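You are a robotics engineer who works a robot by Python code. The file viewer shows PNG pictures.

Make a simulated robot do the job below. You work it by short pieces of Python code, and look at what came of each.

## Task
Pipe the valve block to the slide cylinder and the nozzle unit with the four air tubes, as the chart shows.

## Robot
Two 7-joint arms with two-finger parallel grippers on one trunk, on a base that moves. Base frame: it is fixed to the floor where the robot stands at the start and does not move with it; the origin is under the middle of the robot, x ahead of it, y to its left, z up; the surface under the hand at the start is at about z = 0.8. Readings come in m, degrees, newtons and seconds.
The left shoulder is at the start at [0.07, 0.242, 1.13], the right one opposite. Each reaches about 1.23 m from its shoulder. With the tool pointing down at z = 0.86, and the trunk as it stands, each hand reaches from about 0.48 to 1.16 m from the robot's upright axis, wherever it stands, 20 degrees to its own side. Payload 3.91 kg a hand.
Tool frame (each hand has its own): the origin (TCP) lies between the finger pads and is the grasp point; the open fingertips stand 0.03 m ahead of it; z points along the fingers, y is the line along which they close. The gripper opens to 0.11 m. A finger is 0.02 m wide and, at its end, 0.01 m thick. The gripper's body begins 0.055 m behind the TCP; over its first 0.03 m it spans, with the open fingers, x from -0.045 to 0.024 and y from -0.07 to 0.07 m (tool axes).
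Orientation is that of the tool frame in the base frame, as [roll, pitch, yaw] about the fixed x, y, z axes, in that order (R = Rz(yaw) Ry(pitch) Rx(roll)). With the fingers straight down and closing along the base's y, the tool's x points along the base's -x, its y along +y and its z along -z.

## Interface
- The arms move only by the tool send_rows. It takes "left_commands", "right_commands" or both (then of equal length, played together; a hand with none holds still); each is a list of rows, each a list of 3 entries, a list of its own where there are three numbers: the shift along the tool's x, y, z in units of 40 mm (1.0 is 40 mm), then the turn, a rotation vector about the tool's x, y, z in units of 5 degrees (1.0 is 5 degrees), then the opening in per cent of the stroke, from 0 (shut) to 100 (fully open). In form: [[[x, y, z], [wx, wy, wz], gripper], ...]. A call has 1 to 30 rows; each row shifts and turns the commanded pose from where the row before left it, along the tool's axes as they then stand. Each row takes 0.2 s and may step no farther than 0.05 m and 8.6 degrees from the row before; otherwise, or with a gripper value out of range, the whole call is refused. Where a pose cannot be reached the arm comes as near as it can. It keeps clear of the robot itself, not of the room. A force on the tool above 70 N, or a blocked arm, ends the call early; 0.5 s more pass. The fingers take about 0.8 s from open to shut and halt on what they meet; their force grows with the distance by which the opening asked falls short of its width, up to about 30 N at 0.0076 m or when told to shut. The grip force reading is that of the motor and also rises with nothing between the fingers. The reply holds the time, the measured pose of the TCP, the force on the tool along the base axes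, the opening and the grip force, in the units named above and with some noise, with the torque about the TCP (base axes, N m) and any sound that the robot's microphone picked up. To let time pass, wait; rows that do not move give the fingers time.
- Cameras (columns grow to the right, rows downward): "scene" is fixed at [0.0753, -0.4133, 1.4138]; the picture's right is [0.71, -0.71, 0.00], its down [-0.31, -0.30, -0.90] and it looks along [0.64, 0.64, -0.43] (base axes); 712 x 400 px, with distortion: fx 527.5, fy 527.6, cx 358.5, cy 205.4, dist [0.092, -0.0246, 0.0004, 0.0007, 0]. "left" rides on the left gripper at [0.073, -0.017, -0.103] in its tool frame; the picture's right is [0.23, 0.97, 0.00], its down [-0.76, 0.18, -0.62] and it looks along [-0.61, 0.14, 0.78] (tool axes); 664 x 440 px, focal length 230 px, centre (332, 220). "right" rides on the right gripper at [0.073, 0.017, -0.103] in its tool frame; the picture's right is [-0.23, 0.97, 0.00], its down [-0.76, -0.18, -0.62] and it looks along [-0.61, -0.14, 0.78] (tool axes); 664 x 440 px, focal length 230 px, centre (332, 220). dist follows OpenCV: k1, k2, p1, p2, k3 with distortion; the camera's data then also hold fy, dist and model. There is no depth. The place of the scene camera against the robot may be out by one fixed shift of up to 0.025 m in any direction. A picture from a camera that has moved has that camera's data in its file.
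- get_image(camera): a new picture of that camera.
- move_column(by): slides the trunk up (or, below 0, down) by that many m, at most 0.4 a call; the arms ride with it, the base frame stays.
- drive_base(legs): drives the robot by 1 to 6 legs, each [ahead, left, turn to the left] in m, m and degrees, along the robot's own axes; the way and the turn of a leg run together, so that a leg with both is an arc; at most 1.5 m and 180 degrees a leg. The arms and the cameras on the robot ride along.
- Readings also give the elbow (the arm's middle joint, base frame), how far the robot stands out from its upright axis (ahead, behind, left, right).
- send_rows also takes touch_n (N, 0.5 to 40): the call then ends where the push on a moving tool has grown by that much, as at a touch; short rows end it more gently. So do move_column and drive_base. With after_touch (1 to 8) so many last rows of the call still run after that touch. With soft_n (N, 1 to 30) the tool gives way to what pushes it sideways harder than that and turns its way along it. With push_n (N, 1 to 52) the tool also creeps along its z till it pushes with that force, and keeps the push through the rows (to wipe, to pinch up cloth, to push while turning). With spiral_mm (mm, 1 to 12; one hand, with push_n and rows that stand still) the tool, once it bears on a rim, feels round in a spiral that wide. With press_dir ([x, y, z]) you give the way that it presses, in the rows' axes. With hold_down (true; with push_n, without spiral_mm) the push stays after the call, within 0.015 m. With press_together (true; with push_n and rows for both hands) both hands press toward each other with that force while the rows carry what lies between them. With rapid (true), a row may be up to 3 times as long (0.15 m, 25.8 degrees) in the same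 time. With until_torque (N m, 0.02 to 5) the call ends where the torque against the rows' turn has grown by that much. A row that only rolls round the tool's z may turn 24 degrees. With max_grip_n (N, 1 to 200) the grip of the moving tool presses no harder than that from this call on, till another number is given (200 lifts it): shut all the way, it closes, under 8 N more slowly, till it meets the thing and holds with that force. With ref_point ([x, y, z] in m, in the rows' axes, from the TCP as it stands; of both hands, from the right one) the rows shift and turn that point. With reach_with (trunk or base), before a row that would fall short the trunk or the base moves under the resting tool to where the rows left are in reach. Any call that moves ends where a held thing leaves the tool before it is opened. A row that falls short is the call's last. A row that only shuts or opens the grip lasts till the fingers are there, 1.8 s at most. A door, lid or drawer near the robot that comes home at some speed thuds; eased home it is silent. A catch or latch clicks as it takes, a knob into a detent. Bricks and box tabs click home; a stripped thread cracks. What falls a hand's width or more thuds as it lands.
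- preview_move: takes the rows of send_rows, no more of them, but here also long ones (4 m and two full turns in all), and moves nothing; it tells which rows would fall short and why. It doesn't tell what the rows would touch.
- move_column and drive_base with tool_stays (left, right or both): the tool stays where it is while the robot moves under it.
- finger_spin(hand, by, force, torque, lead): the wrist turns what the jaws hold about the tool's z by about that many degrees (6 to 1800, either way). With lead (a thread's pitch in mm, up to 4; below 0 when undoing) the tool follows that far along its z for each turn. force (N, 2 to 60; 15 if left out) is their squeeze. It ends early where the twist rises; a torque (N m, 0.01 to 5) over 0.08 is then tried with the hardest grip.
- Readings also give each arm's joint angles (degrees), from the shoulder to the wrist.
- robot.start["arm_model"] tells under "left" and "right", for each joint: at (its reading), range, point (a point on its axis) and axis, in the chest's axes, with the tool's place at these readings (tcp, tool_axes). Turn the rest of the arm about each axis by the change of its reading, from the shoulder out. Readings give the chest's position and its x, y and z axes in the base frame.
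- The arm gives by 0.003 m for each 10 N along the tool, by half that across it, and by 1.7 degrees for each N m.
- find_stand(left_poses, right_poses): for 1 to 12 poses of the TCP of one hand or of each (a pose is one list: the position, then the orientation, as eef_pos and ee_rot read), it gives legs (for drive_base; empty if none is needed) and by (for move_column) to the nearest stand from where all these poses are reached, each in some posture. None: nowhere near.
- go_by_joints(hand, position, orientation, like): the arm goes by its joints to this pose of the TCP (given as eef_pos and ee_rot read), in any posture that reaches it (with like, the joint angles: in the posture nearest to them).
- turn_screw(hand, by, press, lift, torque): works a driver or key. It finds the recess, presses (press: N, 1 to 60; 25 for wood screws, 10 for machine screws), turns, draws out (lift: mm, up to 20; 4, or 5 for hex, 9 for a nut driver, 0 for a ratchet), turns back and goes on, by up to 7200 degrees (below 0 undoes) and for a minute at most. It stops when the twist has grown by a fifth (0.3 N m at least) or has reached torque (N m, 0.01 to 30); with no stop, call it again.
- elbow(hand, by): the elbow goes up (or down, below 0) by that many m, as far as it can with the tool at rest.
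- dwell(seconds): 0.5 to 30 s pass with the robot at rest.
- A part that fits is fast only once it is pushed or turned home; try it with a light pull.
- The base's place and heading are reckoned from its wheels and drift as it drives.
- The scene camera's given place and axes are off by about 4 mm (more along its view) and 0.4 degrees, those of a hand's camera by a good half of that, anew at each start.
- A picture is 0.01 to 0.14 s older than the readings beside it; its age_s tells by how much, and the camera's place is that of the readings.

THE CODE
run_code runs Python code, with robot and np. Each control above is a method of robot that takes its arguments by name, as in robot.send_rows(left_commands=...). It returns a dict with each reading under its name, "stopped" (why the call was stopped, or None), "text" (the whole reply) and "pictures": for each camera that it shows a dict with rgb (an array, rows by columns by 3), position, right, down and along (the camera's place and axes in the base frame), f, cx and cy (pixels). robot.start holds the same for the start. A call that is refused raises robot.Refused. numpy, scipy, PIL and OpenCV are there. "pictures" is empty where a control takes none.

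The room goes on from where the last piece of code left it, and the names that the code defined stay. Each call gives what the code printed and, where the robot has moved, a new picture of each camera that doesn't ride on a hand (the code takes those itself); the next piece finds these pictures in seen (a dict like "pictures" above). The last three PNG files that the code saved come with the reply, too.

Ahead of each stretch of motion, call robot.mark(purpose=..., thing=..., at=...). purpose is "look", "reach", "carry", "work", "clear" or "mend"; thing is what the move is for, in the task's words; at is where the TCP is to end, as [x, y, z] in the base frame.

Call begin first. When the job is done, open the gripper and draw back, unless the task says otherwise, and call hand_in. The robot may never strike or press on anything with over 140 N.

Request:
begin()

```text
The code runs in /workdir/runs/start0.
clock: 0.0
left_eef_pos: [0.5263, 0.6596, 1.1442]
left_ee_rot: [-179.9, -0.1, 180.0]
left_force: [0.0, -0.5, 1.1]
left_wrist_torque: [-0.01, 0.01, -0.01]
left_gripper_width: 0.1101
left_finger_force: 0.0
left_joint angles: [25.7, 109.6, -15.9, 112.1, 110.2, -92.9, 15.7]
left_elbow: [0.0276, 0.7537, 1.3014]
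right_eef_pos: [0.74, -0.0108, 1.1056]
right_ee_rot: [-179.9, -0.1, -180.0]
right_force: [-0.2, 0.2, 0.4]
right_wrist_torque: [0.01, 0.0, 0.0]
right_gripper_width: 0.11
right_finger_force: 0.1
right_joint angles: [86.9, 26.3, -67.1, 101.1, -89.0, 111.4, -105.7]
right_elbow: [0.5676, -0.4513, 1.1141]
trunk travel left (down, up): [-0.575, 0.365]
robot x, y, heading: [-0.0004, -0.001, 0.1]
stands out: [0.796, 0.27, 0.848, 0.537]
chest position: [0.0093, 0.0038, 1.1294]
chest axes: [[1.0, 0.0, -0.0076], [0.0, 1.0, -0.0037], [0.0076, 0.0037, 1.0]]
at 0 s; pictures: scene
```

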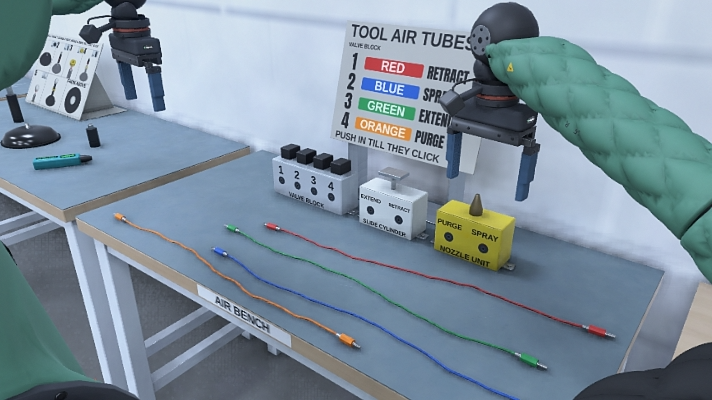

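```python
import numpy as np, cv2, os
from PIL import Image
print(robot.start.keys())
print(robot.start['arm_model'])
P={}
for c in ['scene','left','right']:
    r=robot.get_image(camera=c)
    p=r['pictures'][c]; P[c]=p
    print(c,{k:v for k,v in p.items() if k!='rgb'})
    im=Image.fromarray(p['rgb']); im=im.resize((im.width*2,im.height*2),Image.LANCZOS); im.save(f'{c}0.png')
print(r['text'])
```

```text
dict_keys(['stopped', 'text', 'clock', 'left_eef_pos', 'left_ee_rot', 'left_force', 'left_wrist_torque', 'left_gripper_width', 'left_finger_force', 'left_joint angles', 'left_elbow', 'right_eef_pos', 'right_ee_rot', 'right_force', 'right_wrist_torque', 'right_gripper_width', 'right_finger_force', 'right_joint angles', 'right_elbow', 'trunk travel left (down, up)', 'robot x, y, heading', 'stands out', 'chest position', 'chest axes', 'pictures', 'arm_model'])
{'left': {'at': [25.69, 109.57, -15.92, 112.14, 110.23, -92.93, 15.71], 'range': [[-66.0, 170.0], [-23.0, 147.0], [-147.0, 147.0], [2.0, 144.0], [-164.0, 164.0], [-115.0, 115.0], [-172.0, 172.0]], 'point': [[0.0614, 0.1517, 0.0018], [0.0614, 0.2383, 0.0021], [0.0375, 0.391, 0.0514], [0.0179, 0.7507, 0.1737], [0.18, 0.7412, 0.1969], [0.5061, 0.6494, 0.2182], [0.5069, 0.6497, 0.1632]], 'axis': [[0.0, -1.0, -0.0037], [0.8978, -0.0016, 0.4403], [0.1475, -0.9411, -0.3042], [0.1526, 0.3255, -0.9331], [-0.9607, 0.2702, -0.0629], [-0.2702, -0.9628, -0.0094], [-0.014, -0.0059, 0.9999]], 'slides': [False, False, False, False, False, False, False], 'tcp': [0.5088, 0.6505, 0.0283], 'tool_axes': [[-0.9999, -0.0005, -0.014], [-0.0006, 1.0, 0.0059], [0.014, 0.0059, -0.9999]]}, 'right': {'at': [86.86, 26.34, -67.12, 101.09, -88.99, 111.37, -105.69], 'range': [[-66.0, 170.0], [-23.0, 147.0], [-147.0, 147.0], [2.0, 144.0], [-164.0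, 164.0], [-115.0, 115.0], [-172.0, 172.0]], 'point': [[0.0614, -0.16, 0.0006], [0.0614, -0.2467, 0.0003], [0.2067, -0.3186, -0.0068], [0.5614, -0.4559, -0.0097], [0.6364, -0.3234, 0.051], [0.7201, -0.0198, 0.1778], [0.7209, -0.0195, 0.1228]], 'axis': [[0.0, -1.0, -0.0037], [-0.0473, 0.0037, -0.9989], [0.8952, -0.4436, -0.044], [-0.1288, -0.3518, 0.9272], [0.2466, 0.8942, 0.3735], [-0.9626, 0.2705, -0.012], [0.0143, 0.0062, -0.9999]], 'slides': [False, False, False, False, False, False, False], 'tcp': [0.7229, -0.0186, -0.0121], 'tool_axes': [[-0.9999, 0.0001, -0.0143], [0.0, 1.0, 0.0062], [0.0143, 0.0062, -0.9999]]}}
scene {'position': array([ 0.0753, -0.4133,  1.4138]), 'right': array([ 0.7063, -0.7079,  0.    ]), 'down': array([-0.3053, -0.3046, -0.9022]), 'along': array([ 0.6387,  0.6372, -0.4312]), 'f': 527.5, 'cx': 358.5, 'cy': 205.4, 'fy': 527.6, 'dist': array([ 0.092 , -0.0246,  0.0004,  0.0007,  0.    ]), 'model': 'radial', 'age_s': 0.114}
left {'position': array([0.4532, 0.6415, 1.2453]), 'right': array([-2.275e-01,  9.737e-01,  1.000e-04]), 'down': array([0.7611, 0.1778, 0.6238]), 'along': array([ 0.6073,  0.1421, -0.7817]), 'f': 229.7, 'cx': 332.0, 'cy': 220.0, 'age_s': 0.049}
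right {'position': array([0.6663, 0.0073, 1.2084]), 'right': array([ 0.2278,  0.9737, -0.0015]), 'down': array([ 0.7621, -0.1773,  0.6226]), 'along': array([ 0.606 , -0.1431, -0.7825]), 'f': 229.7, 'cx': 332.0, 'cy': 220.0, 'age_s': 0.029}
taken
at 0 s; pictures: scene0.png, left0.png, right0.png
```

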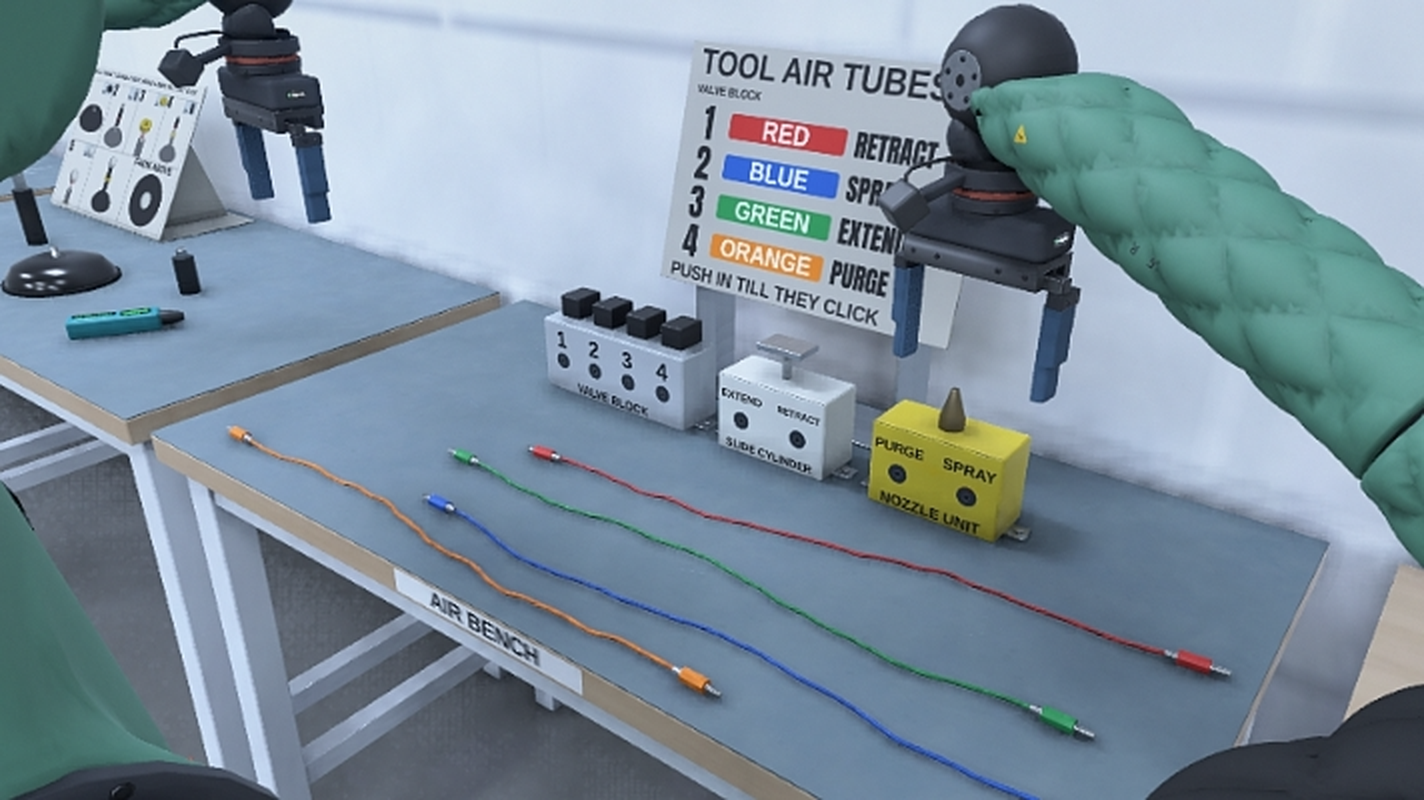

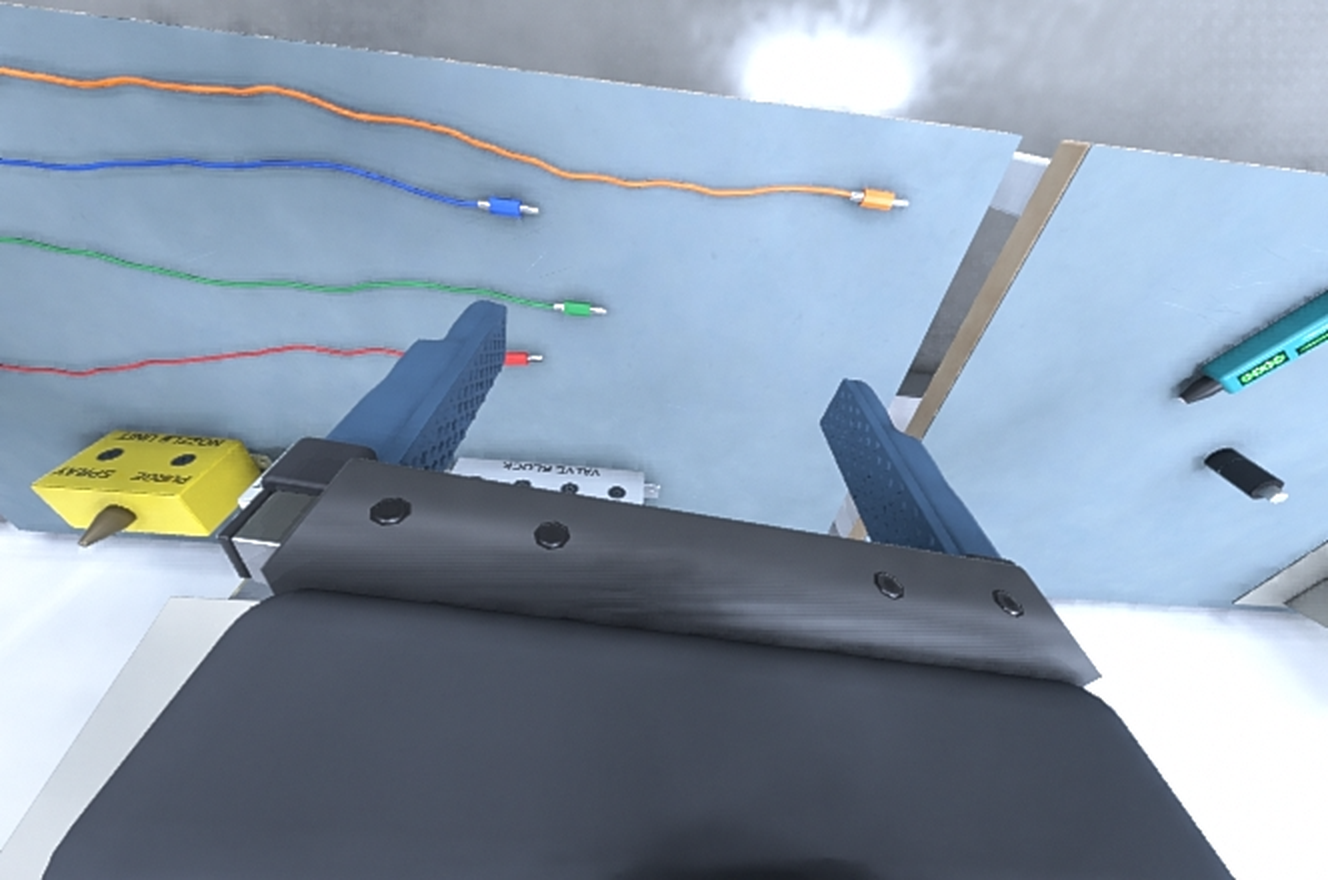

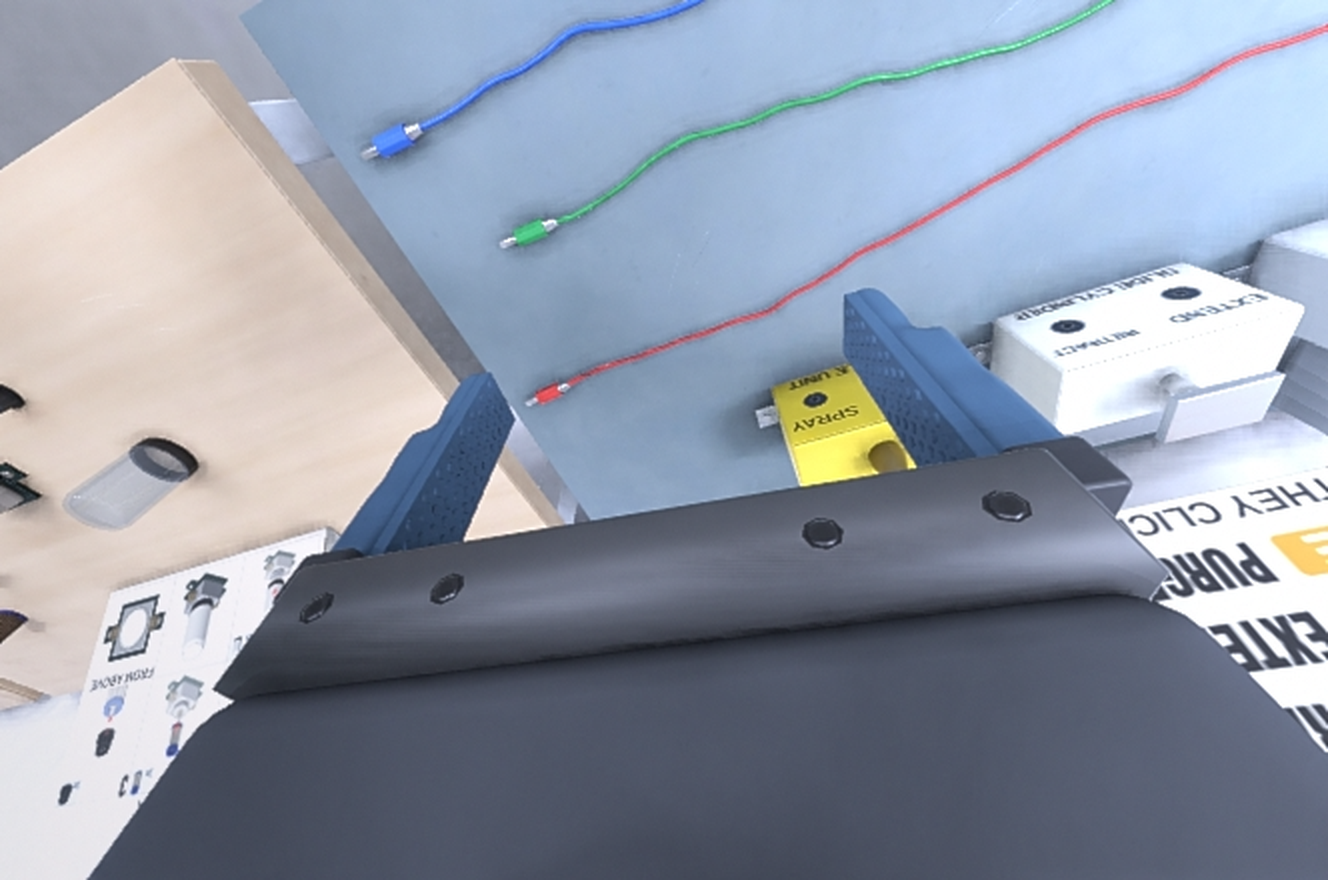

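```python
from scipy.spatial.transform import Rotation as Rot
def grab(c,n=6):
    ims=[];ps=[]
    for i in range(n):
        p=robot.get_image(camera=c)['pictures'][c]; ims.append(p['rgb'].astype(float)); ps.append(p)
    p=dict(p); p['rgb']=np.mean(ims,0).clip(0,255).astype(np.uint8)
    for k in ['position','right','down','along']:
        p[k]=np.mean([q[k] for q in ps],0)
    return p
def ray(p,u,v):
    if 'dist' in p:
        K=np.array([[p['f'],0,p['cx']],[0,p['fy'],p['cy']],[0,0,1]])
        x,y=cv2.undistortPoints(np.array([[[u,v]]],float),K,np.array(p['dist']))[0,0]
    else:
        x=(u-p['cx'])/p['f']; y=(v-p['cy'])/p['f']
    d=x*np.array(p['right'])+y*np.array(p['down'])+np.array(p['along'])
    return np.array(p['position']),d/np.linalg.norm(d)
def onz(p,u,v,z):
    o,d=ray(p,u,v); return o+d*(z-o[2])/d[2]
def proj(p,X):
    X=np.atleast_2d(X)-p['position']
    c=np.stack([X@p['right'],X@p['down'],X@p['along']],1)
    if 'dist' in p:
        K=np.array([[p['f'],0,p['cx']],[0,p['fy'],p['cy']],[0,0,1]])
        return cv2.projectPoints(c,np.zeros(3),np.zeros(3),K,np.array(p['dist']))[0][:,0]
    return np.stack([p['cx']+p['f']*c[:,0]/c[:,2],p['cy']+p['f']*c[:,1]/c[:,2]],1)
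def tri(obs):
    A=np.zeros((3,3));b=np.zeros(3);rs=[]
    for p,u,v in obs:
        o,d=ray(p,u,v);M=np.eye(3)-np.outer(d,d);A+=M;b+=M@o;rs.append((o,M))
    X=np.linalg.solve(A,b)
    return X,[round(float(np.linalg.norm(M@(X-o)))*1000,1) for o,M in rs]
from PIL import ImageDraw
def crop(p,u0,v0,u1,v1,s=8,grid=10,pts=None):
    im=Image.fromarray(p['rgb']).crop((u0,v0,u1,v1)).resize(((u1-u0)*s,(v1-v0)*s),Image.BICUBIC)
    d=ImageDraw.Draw(im)
    if grid:
        for u in range(-(-u0//grid)*grid,u1,grid):
            x=(u-u0+0.5)*s; d.line([x,0,x,8],fill=(255,0,255)); d.text((x+2,8),str(u),fill=(255,0,255))
        for v in range(-(-v0//grid)*grid,v1,grid):
            y=(v-v0+0.5)*s; d.line([0,y,8,y],fill=(255,0,255)); d.text((10,y-5),str(v),fill=(255,0,255))
    if pts is not None:
        for u,v in pts:
            x=(u-u0+0.5)*s;y=(v-v0+0.5)*s
            d.line([x-5,y,x+5,y],fill=(255,0,0));d.line([x,y-5,x,y+5],fill=(255,0,0))
    return im
def sheet(ims,name,cols=None):
    cols=cols or len(ims); rows=-(-len(ims)//cols)
    w=max(i.width for i in ims);h=max(i.height for i in ims)
    S=Image.new('RGB',(w*cols,h*rows))
    for k,i in enumerate(ims): S.paste(i,((k%cols)*w,(k//cols)*h))
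    S.save(name)
S0=grab('scene',10);L0=grab('left',10);R0=grab('right',10)
crop(S0,260,130,530,285,6).save('a.png')
sheet([crop(S0,100,200,160,240,8),crop(S0,200,215,290,265,8),crop(S0,325,320,375,360,8),crop(S0,500,315,630,385,6)],'b.png',2)
crop(R0,360,110,664,250,5).save('c.png')
```

```text
at 0 s; pictures: a.png, b.png, c.png
```

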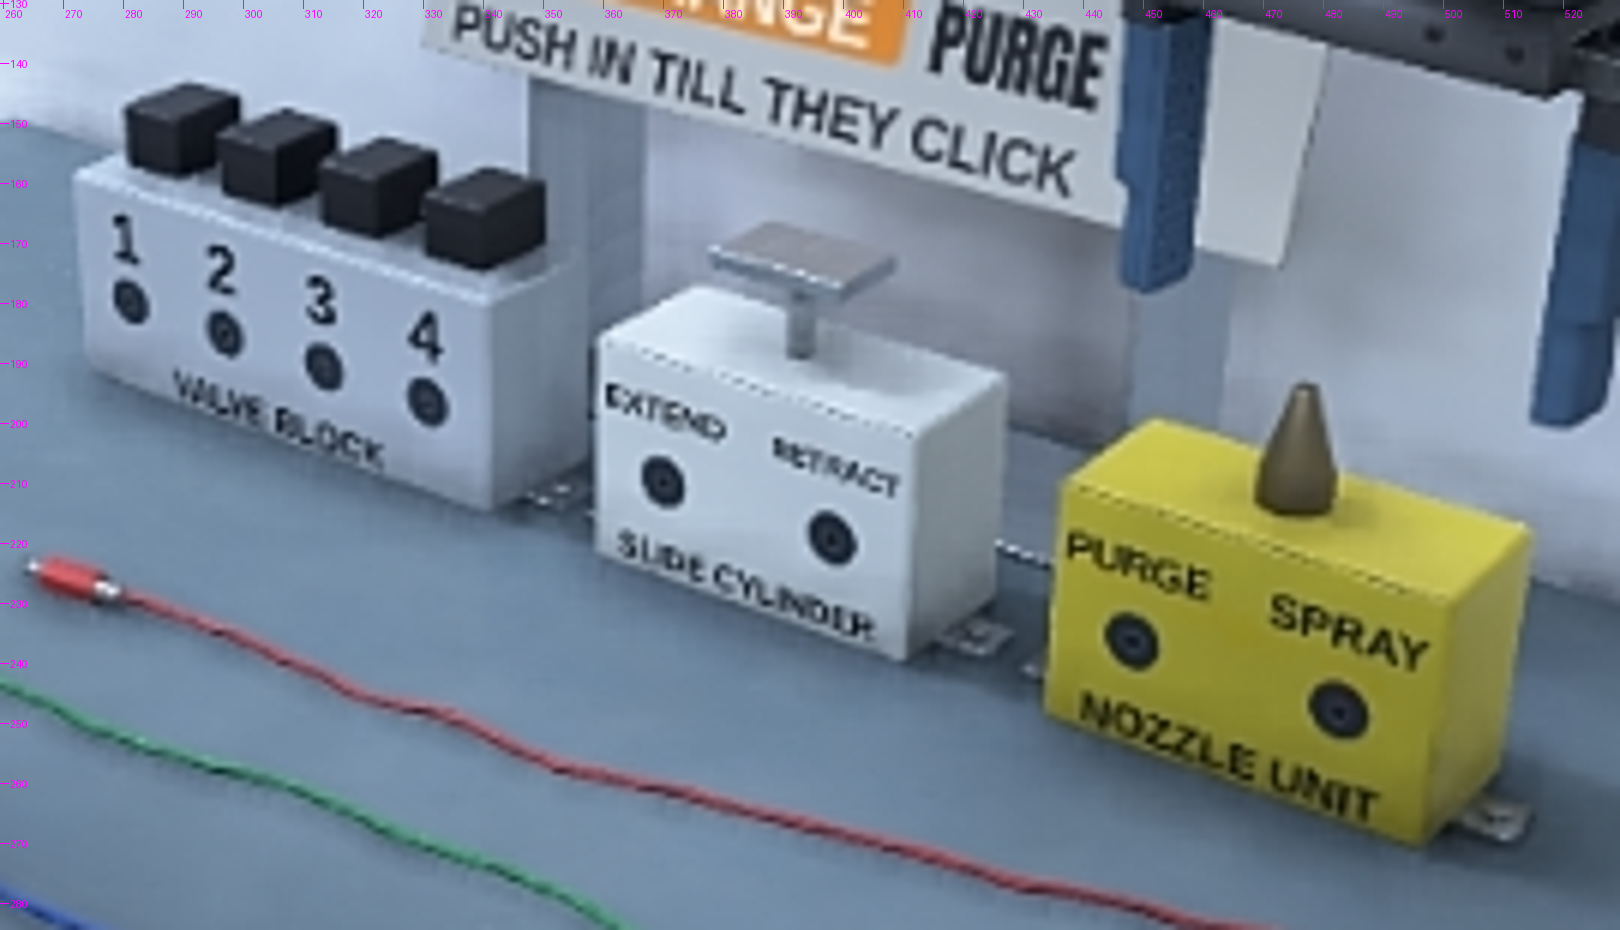

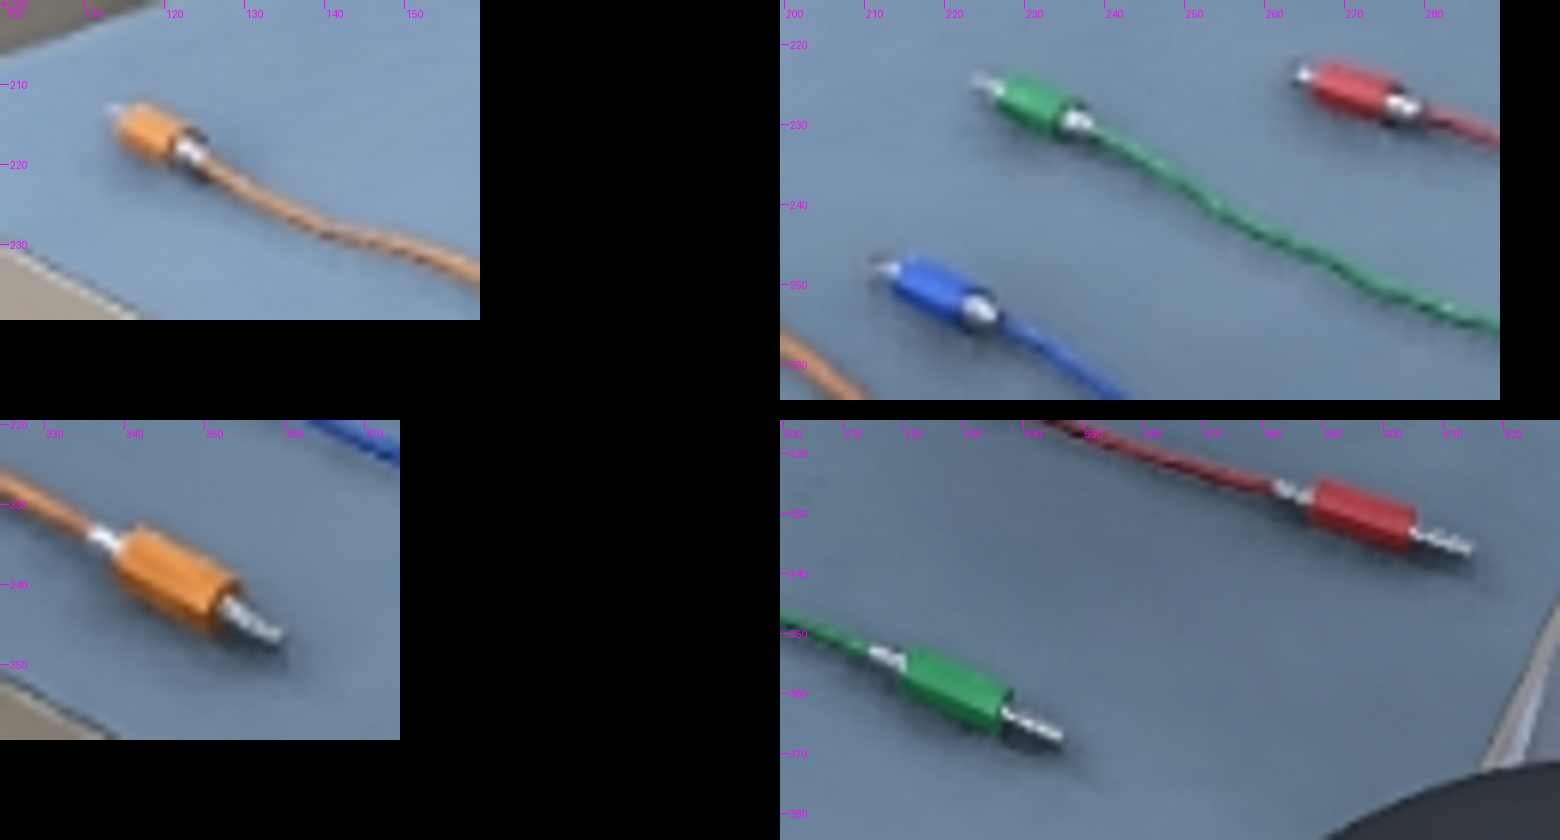

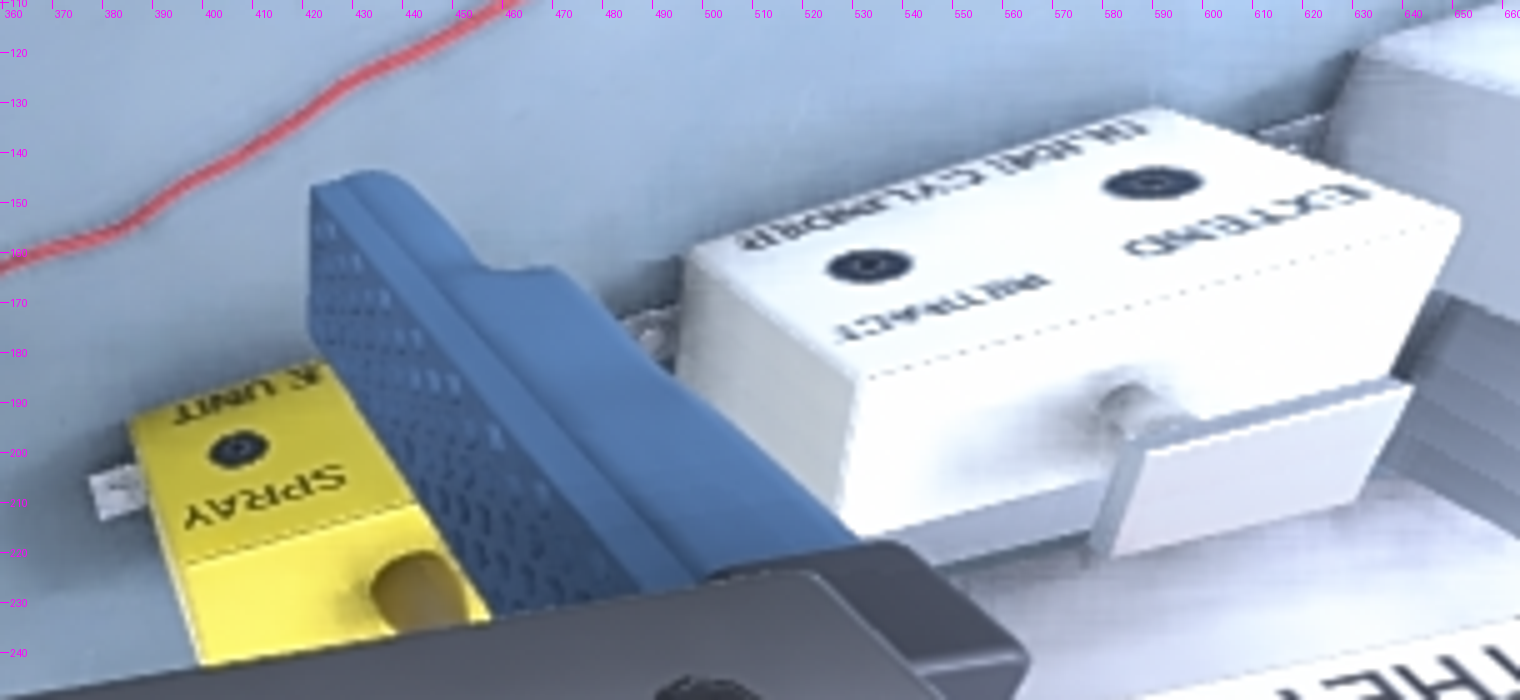

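```python
sheet([crop(L0,230,85,310,190,7),crop(L0,415,80,465,120,7),crop(L0,10,205,140,280,6),crop(L0,220,220,340,260,6)],'a.png',2)
sheet([crop(R0,170,50,230,90,10),crop(R0,240,95,300,135,10),crop(R0,250,175,310,215,10)],'b.png',2)
```

```text
at 0 s; pictures: a.png, b.png
```

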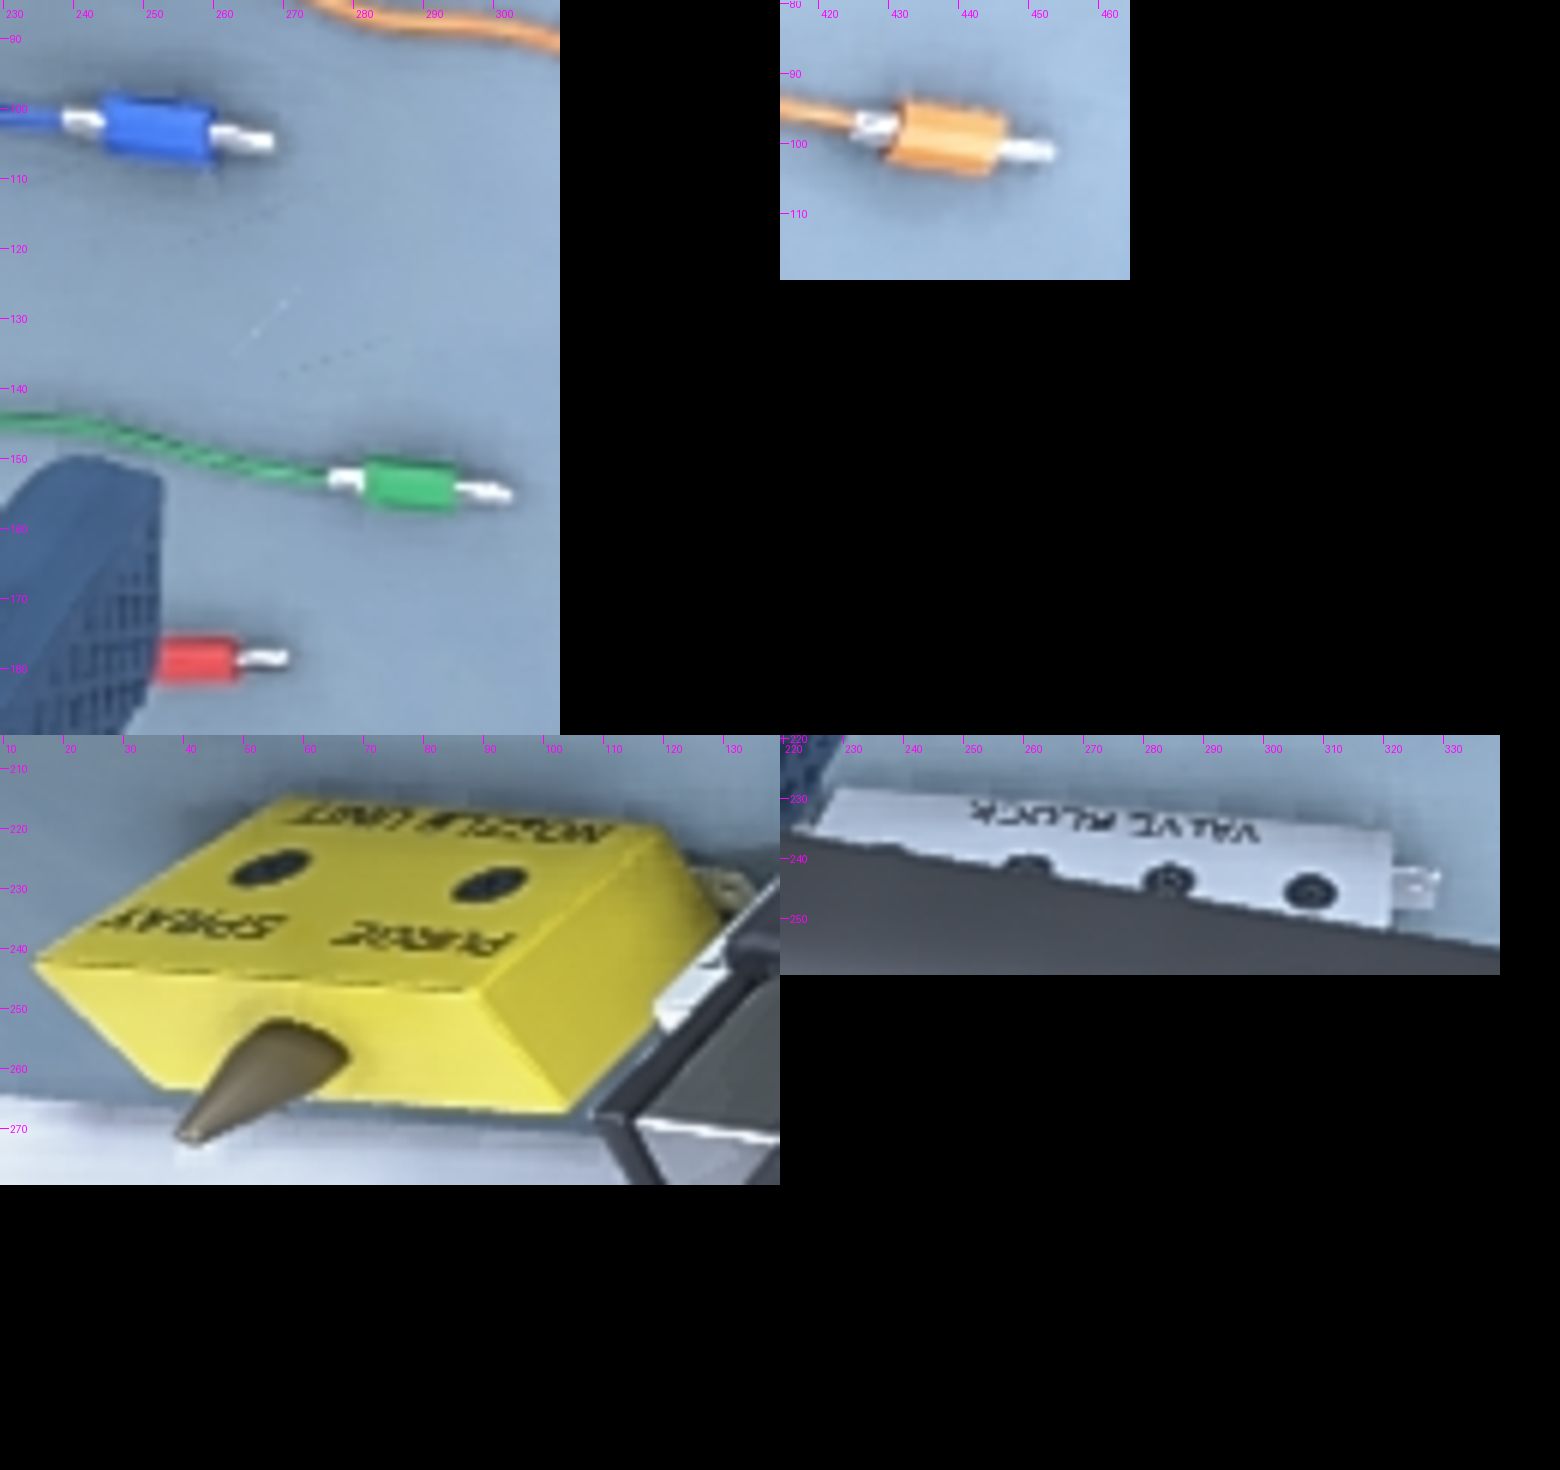

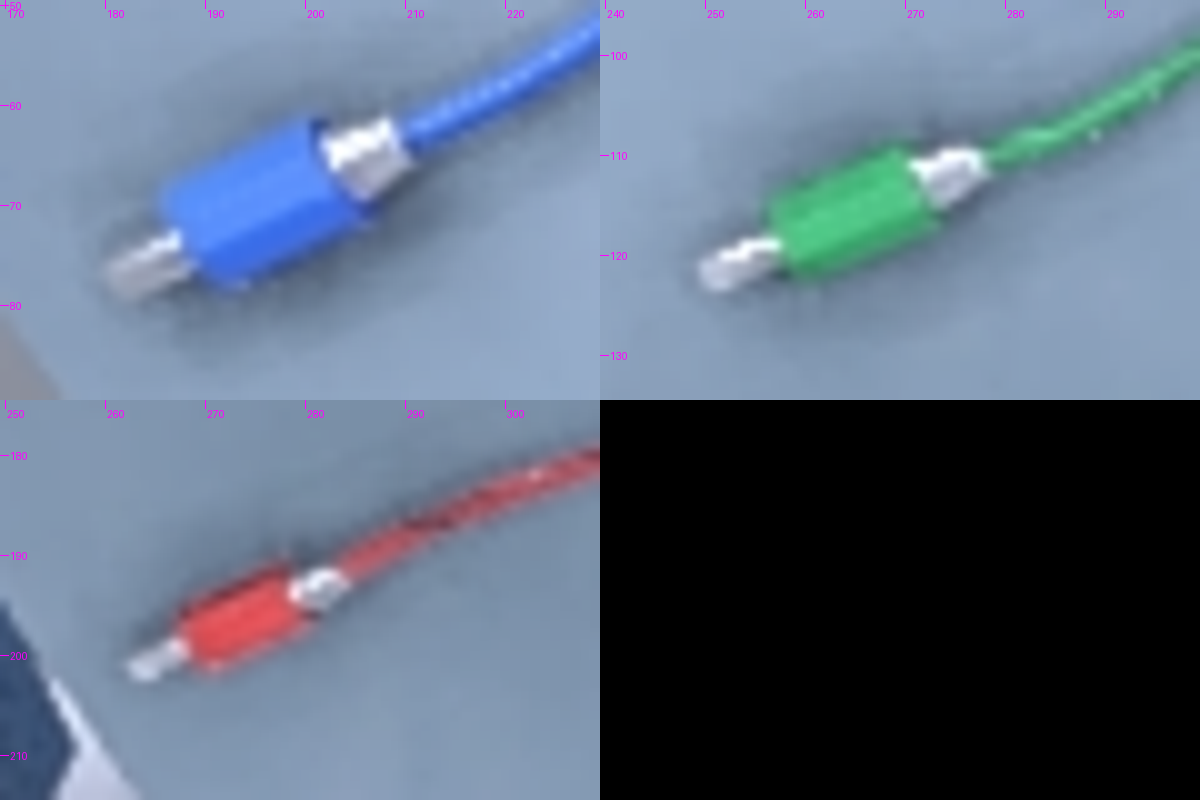

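```python
np.set_printoptions(precision=4,suppress=True,linewidth=160)
def darkc(p,u,v,r=7):
    u0,v0=int(round(u))-r,int(round(v))-r
    g=p['rgb'][v0:v0+2*r+1,u0:u0+2*r+1].astype(float).mean(2)
    bg=np.median(np.r_[g[0],g[-1],g[:,0],g[:,-1]]); fg=np.percentile(g,12)
    w=np.clip((bg-g)/(bg-fg),0,1); 
    m=(w>0.5).astype(np.uint8); n,l=cv2.connectedComponents(m); k=l[r,r] if l[r,r]>0 else np.bincount(l[l>0]).argmax()
    m=(l==k).astype(np.uint8)
    cs,_=cv2.findContours(m,cv2.RETR_EXTERNAL,cv2.CHAIN_APPROX_NONE); f=np.zeros_like(m); cv2.drawContours(f,cs,-1,1,-1)
    inner=cv2.erode(f,np.ones((3,3),np.uint8)); dil=cv2.dilate(f,np.ones((3,3),np.uint8))
    w=np.where(inner>0,1,w)*dil
    yy,xx=np.mgrid[:2*r+1,:2*r+1]
    return u0+(w*xx).sum()/w.sum(),v0+(w*yy).sum()/w.sum()
sp={'1':(281.5,180),'2':(297,185),'3':(313.5,190.5),'4':(331,196.5),'EXT':(370,209.5),'RET':(398.3,219),'PUR':(448,236.5),'SPR':(482.7,248)}
sp={k:darkc(S0,*v,r=7) for k,v in sp.items()};print(sp)
lp={'1':darkc(L0,308,245.5,6),'PUR':darkc(L0,91,229.5,8),'SPR':darkc(L0,54.5,226.5,8),'2':(284.3,243.7)}
rp={'SPR':darkc(R0,407.4,199,8),'RET':darkc(R0,533.5,162.5,11),'EXT':darkc(R0,590,146,12)}
print(lp,rp)
for k in sp:
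    o=[(S0,*sp[k])]
    if k in lp:o.append((L0,*lp[k]))
    if k in rp:o.append((R0,*rp[k]))
    if len(o)>1: print(k,*tri(o))
print('SPR LR',*tri([(L0,*lp['SPR']),(R0,*rp['SPR'])]))
# plug body centres
pl={'oL':[(S0,118.5,216),(L0,438.4,99.2)],'bL':[(S0,219,250.8),(L0,252,103.2)],'gL':[(S0,231.5,227.6),(L0,288.2,153.7)],'rL':[(S0,271.5,225.7),(L0,257,178.7)],
'gR':[(S0,529,359.6),(R0,264.7,115.7)],'rR':[(S0,596.4,330.6),(R0,274,196.7)]}
for k,o in pl.items(): print(k,*tri(o))
```

```text
{'1': (np.float64(281.35485357983356), np.float64(179.81551099465432)), '2': (np.float64(297.02772326533017), np.float64(185.13843941146214)), '3': (np.float64(313.560602045534), np.float64(190.7263590848096)), '4': (np.float64(330.7613625458902), np.float64(196.57483227272851)), 'EXT': (np.float64(370.0479481225249), np.float64(209.86885713459816)), 'RET': (np.float64(398.1519955272963), np.float64(219.3397752883123)), 'PUR': (np.float64(448.2248869361579), np.float64(236.41671948350503)), 'SPR': (np.float64(482.6968920057267), np.float64(247.95276327967304))}
{'1': (np.float64(307.947354516966), np.float64(245.74136738888703)), 'PUR': (np.float64(91.2190541466758), np.float64(229.56350577764047)), 'SPR': (np.float64(54.733891067538124), np.float64(226.78861873638346)), '2': (284.3, 243.7)} {'SPR': (np.float64(407.181706871537), np.float64(199.46651539503955)), 'RET': (np.float64(533.4077693217083), np.float64(162.778928172668)), 'EXT': (np.float64(590.0717954645277), np.float64(146.239366605793))}
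1 [0.8611 0.674  0.8511] [7.9, 7.9]
2 [0.8691 0.6169 0.8499] [8.3, 8.3]
EXT [0.8752 0.3475 0.8753] [0.7, 0.7]
RET [0.8859 0.2728 0.8745] [2.7, 2.7]
PUR [0.933  0.1693 0.8431] [8.5, 8.5]
SPR [0.9399 0.0899 0.8424] [11.4, 6.4, 5.4]
SPR LR [0.937  0.0919 0.8373] [0.3, 0.3]
oL [0.4913 0.8312 0.8244] [0.5, 0.5]
bL [0.5748 0.5271 0.8136] [4.0, 4.0]
gL [0.6514 0.5975 0.8154] [5.2, 5.2]
rL [0.7242 0.5388 0.8133] [6.8, 6.8]
gR [ 0.7425 -0.1273  0.8137] [6.8, 6.8]
rR [ 0.8932 -0.1721  0.8116] [6.4, 6.4]
at 0 s; pictures: none, as the robot has not moved
```

```python
def pose(r,h):
    return np.array(r[h+'_eef_pos'],float),Rot.from_euler('xyz',r[h+'_ee_rot'],degrees=True).as_matrix()
def tips(r,h,w=None):
    p,R=pose(r,h); w=r[h+'_gripper_width'] if w is None else w
    return np.array([p+R@np.array([x,s*(w/2+t),0.03]) for s in(-1,1) for x in(-.01,.01) for t in(0,.01)])
st=robot.start
a=crop(S0,435,140,545,215,10,pts=proj(S0,tips(st,'right')));b=crop(S0,110,60,180,125,10,pts=proj(S0,tips(st,'left')))
sheet([a,b],'a.png')
sheet([crop(R0,200,130,480,290,4,pts=proj(R0,tips(st,'right'))),crop(L0,190,130,470,290,4,pts=proj(L0,tips(st,'left')))],'b.png',1)
```

```text
at 0 s; pictures: b.png
```

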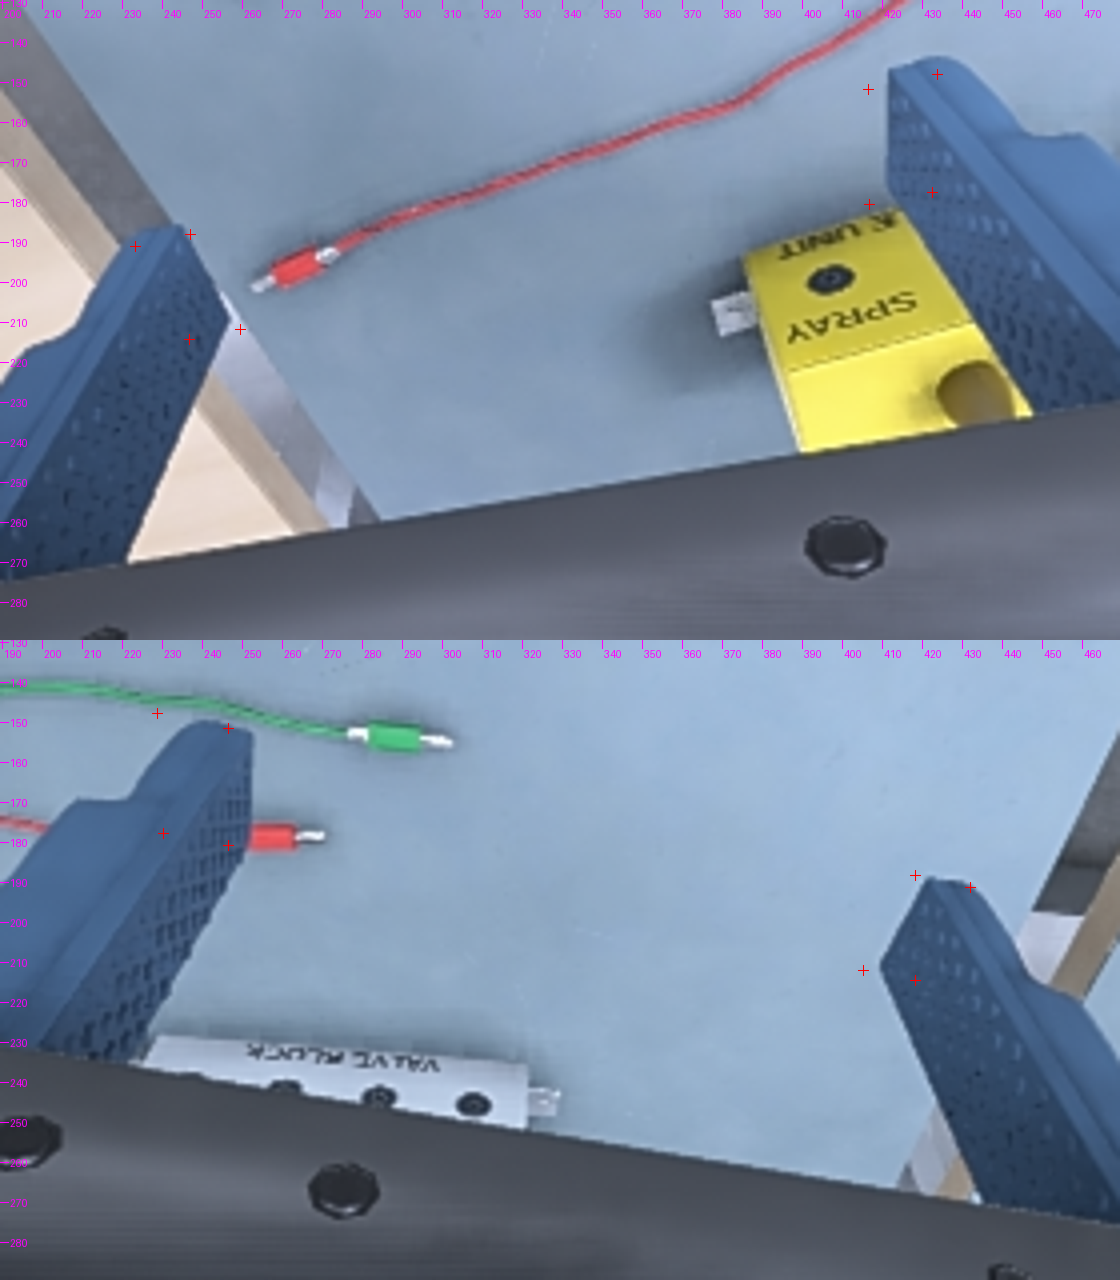

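View /workdir/runs/start0/a.png

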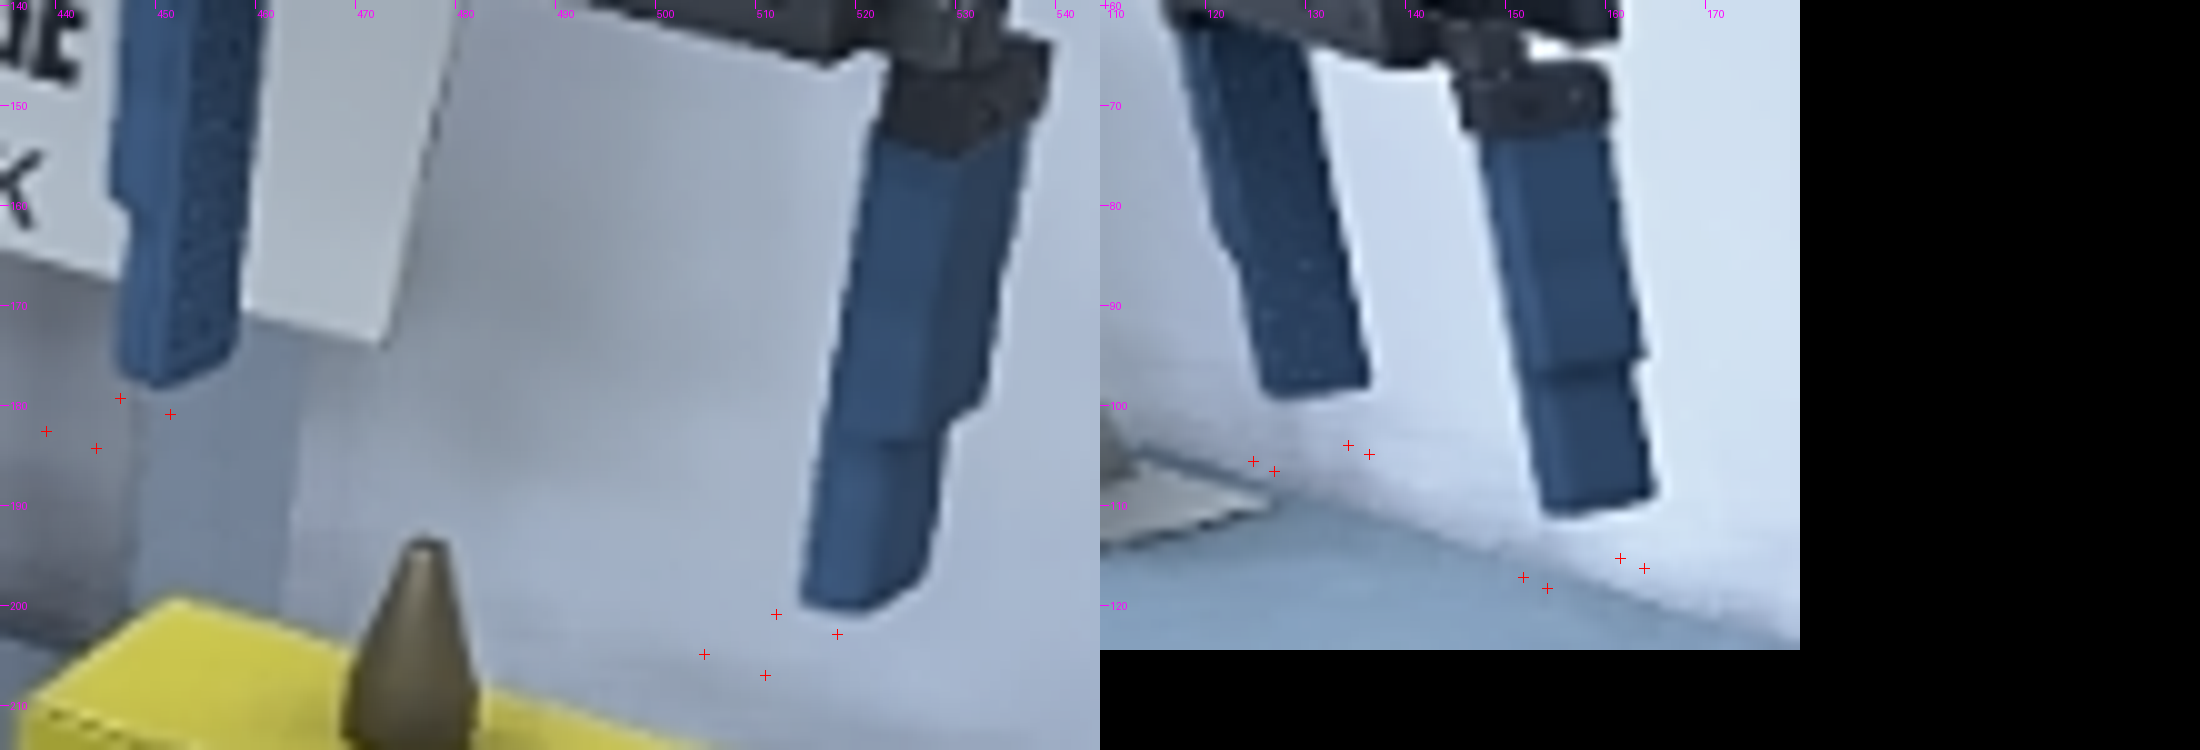

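```python
sheet([crop(R0,220,175,270,225,12,5),crop(R0,405,138,455,188,12,5),crop(L0,220,143,270,193,12,5),crop(L0,400,180,450,230,12,5)],'c.png',2)
sheet([crop(R0,140,280,240,320,8),crop(R0,395,240,525,285,8),crop(L0,175,240,295,285,8),crop(L0,425,275,525,315,8)],'d.png',2)
```

```text
at 0 s; pictures: c.png
```

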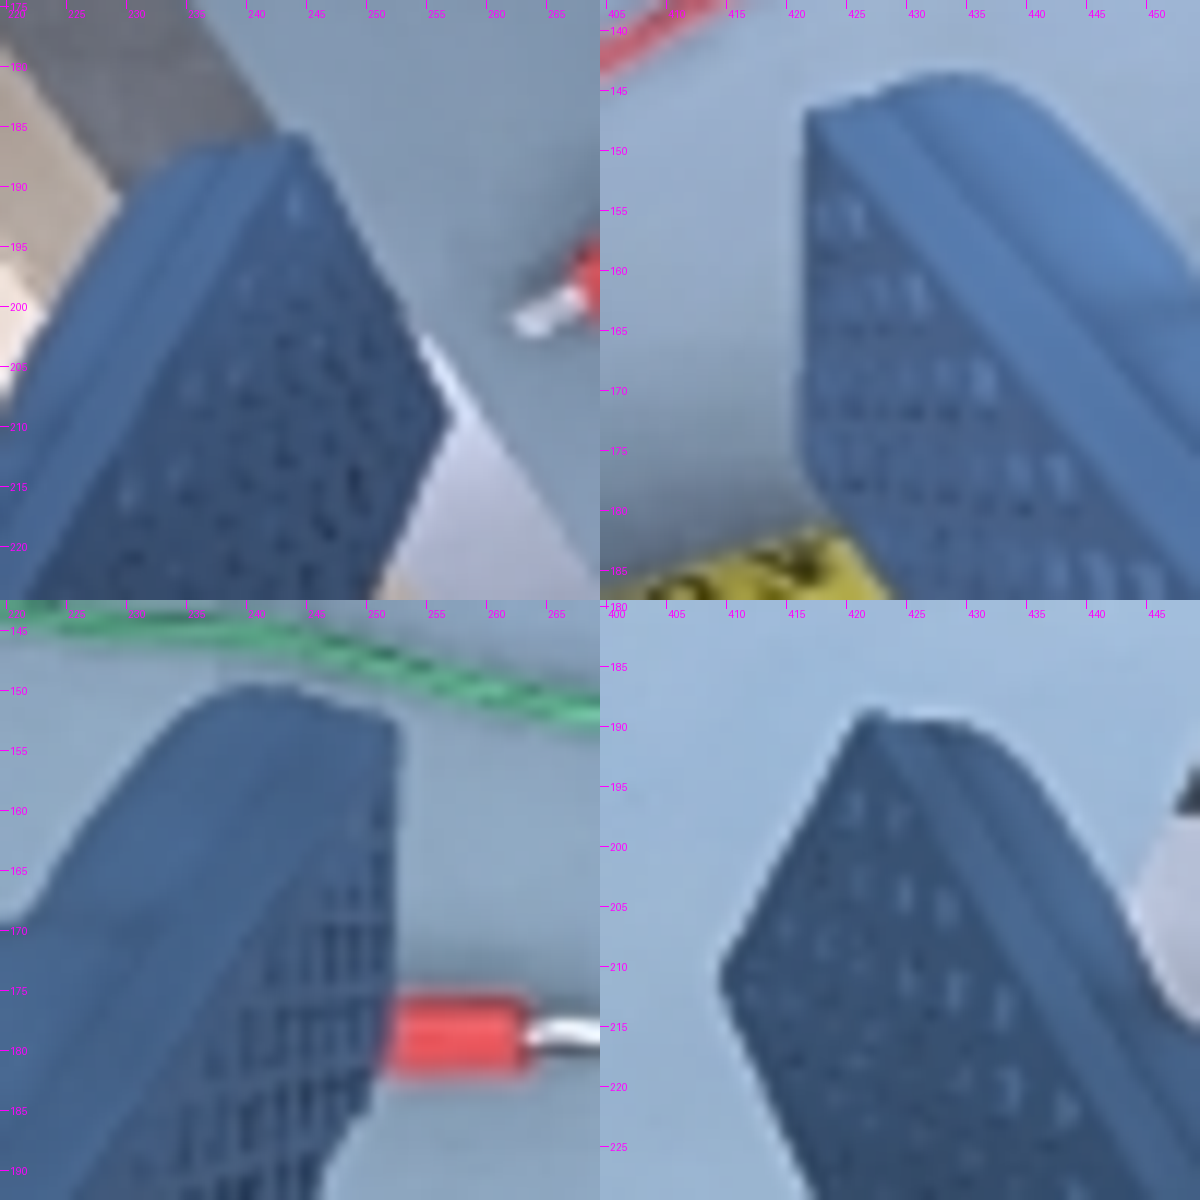

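```python
from scipy.optimize import least_squares
# nominal hand camera mounts in the tool frame (from averaged pictures and readings)
def rd(n=6):
    rs=[robot.get_image(camera='scene') for i in range(n)]
    return rs
print(robot.get_image(camera='left').keys())
def campose(p): return np.array(p['position']),np.stack([p['right'],p['down'],p['along']],1)
for h,p in(('left',L0),('right',R0)):
    tp,tR=pose(st,h);cp,cR=campose(p)
    print(h,tR.T@(cp-tp),'\n',tR.T@cR)
print([darkc(R0,*q,r=14) for q in[(158,303.5),(223,294),(411.5,266.5),(503.5,253)]])
print([darkc(L0,*q,r=14) for q in[(195.5,256),(276,267.5),(444.5,292.5),(504.5,301.5)]])
```

```text
dict_keys(['stopped', 'text', 'taken', 'pictures'])
left [ 0.0733 -0.0183 -0.1009] 
 [[ 0.2275 -0.76   -0.6087]
 [ 0.9737  0.1767  0.1435]
 [-0.0014 -0.6254  0.7804]]
right [ 0.0739  0.0179 -0.1027] 
 [[-0.2278 -0.761  -0.6074]
 [ 0.9737 -0.1784 -0.1417]
 [-0.0006 -0.6236  0.7817]]
[(np.float64(157.99383689264727), np.float64(303.2581338684248)), (np.float64(223.0722734427704), np.float64(293.27353271868674)), (np.float64(410.84992611543635), np.float64(266.32970159458324)), (np.float64(502.79120010777183), np.float64(252.65187082660597))]
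[(np.float64(194.82876464988018), np.float64(254.65706969567643)), (np.float64(275.5381032234023), np.float64(266.9180796223837)), (np.float64(443.6347586243654), np.float64(291.7580380817866)), (np.float64(504.0557102377726), np.float64(296.04627325366516))]
at 0 s; pictures: none, as the robot has not moved
```

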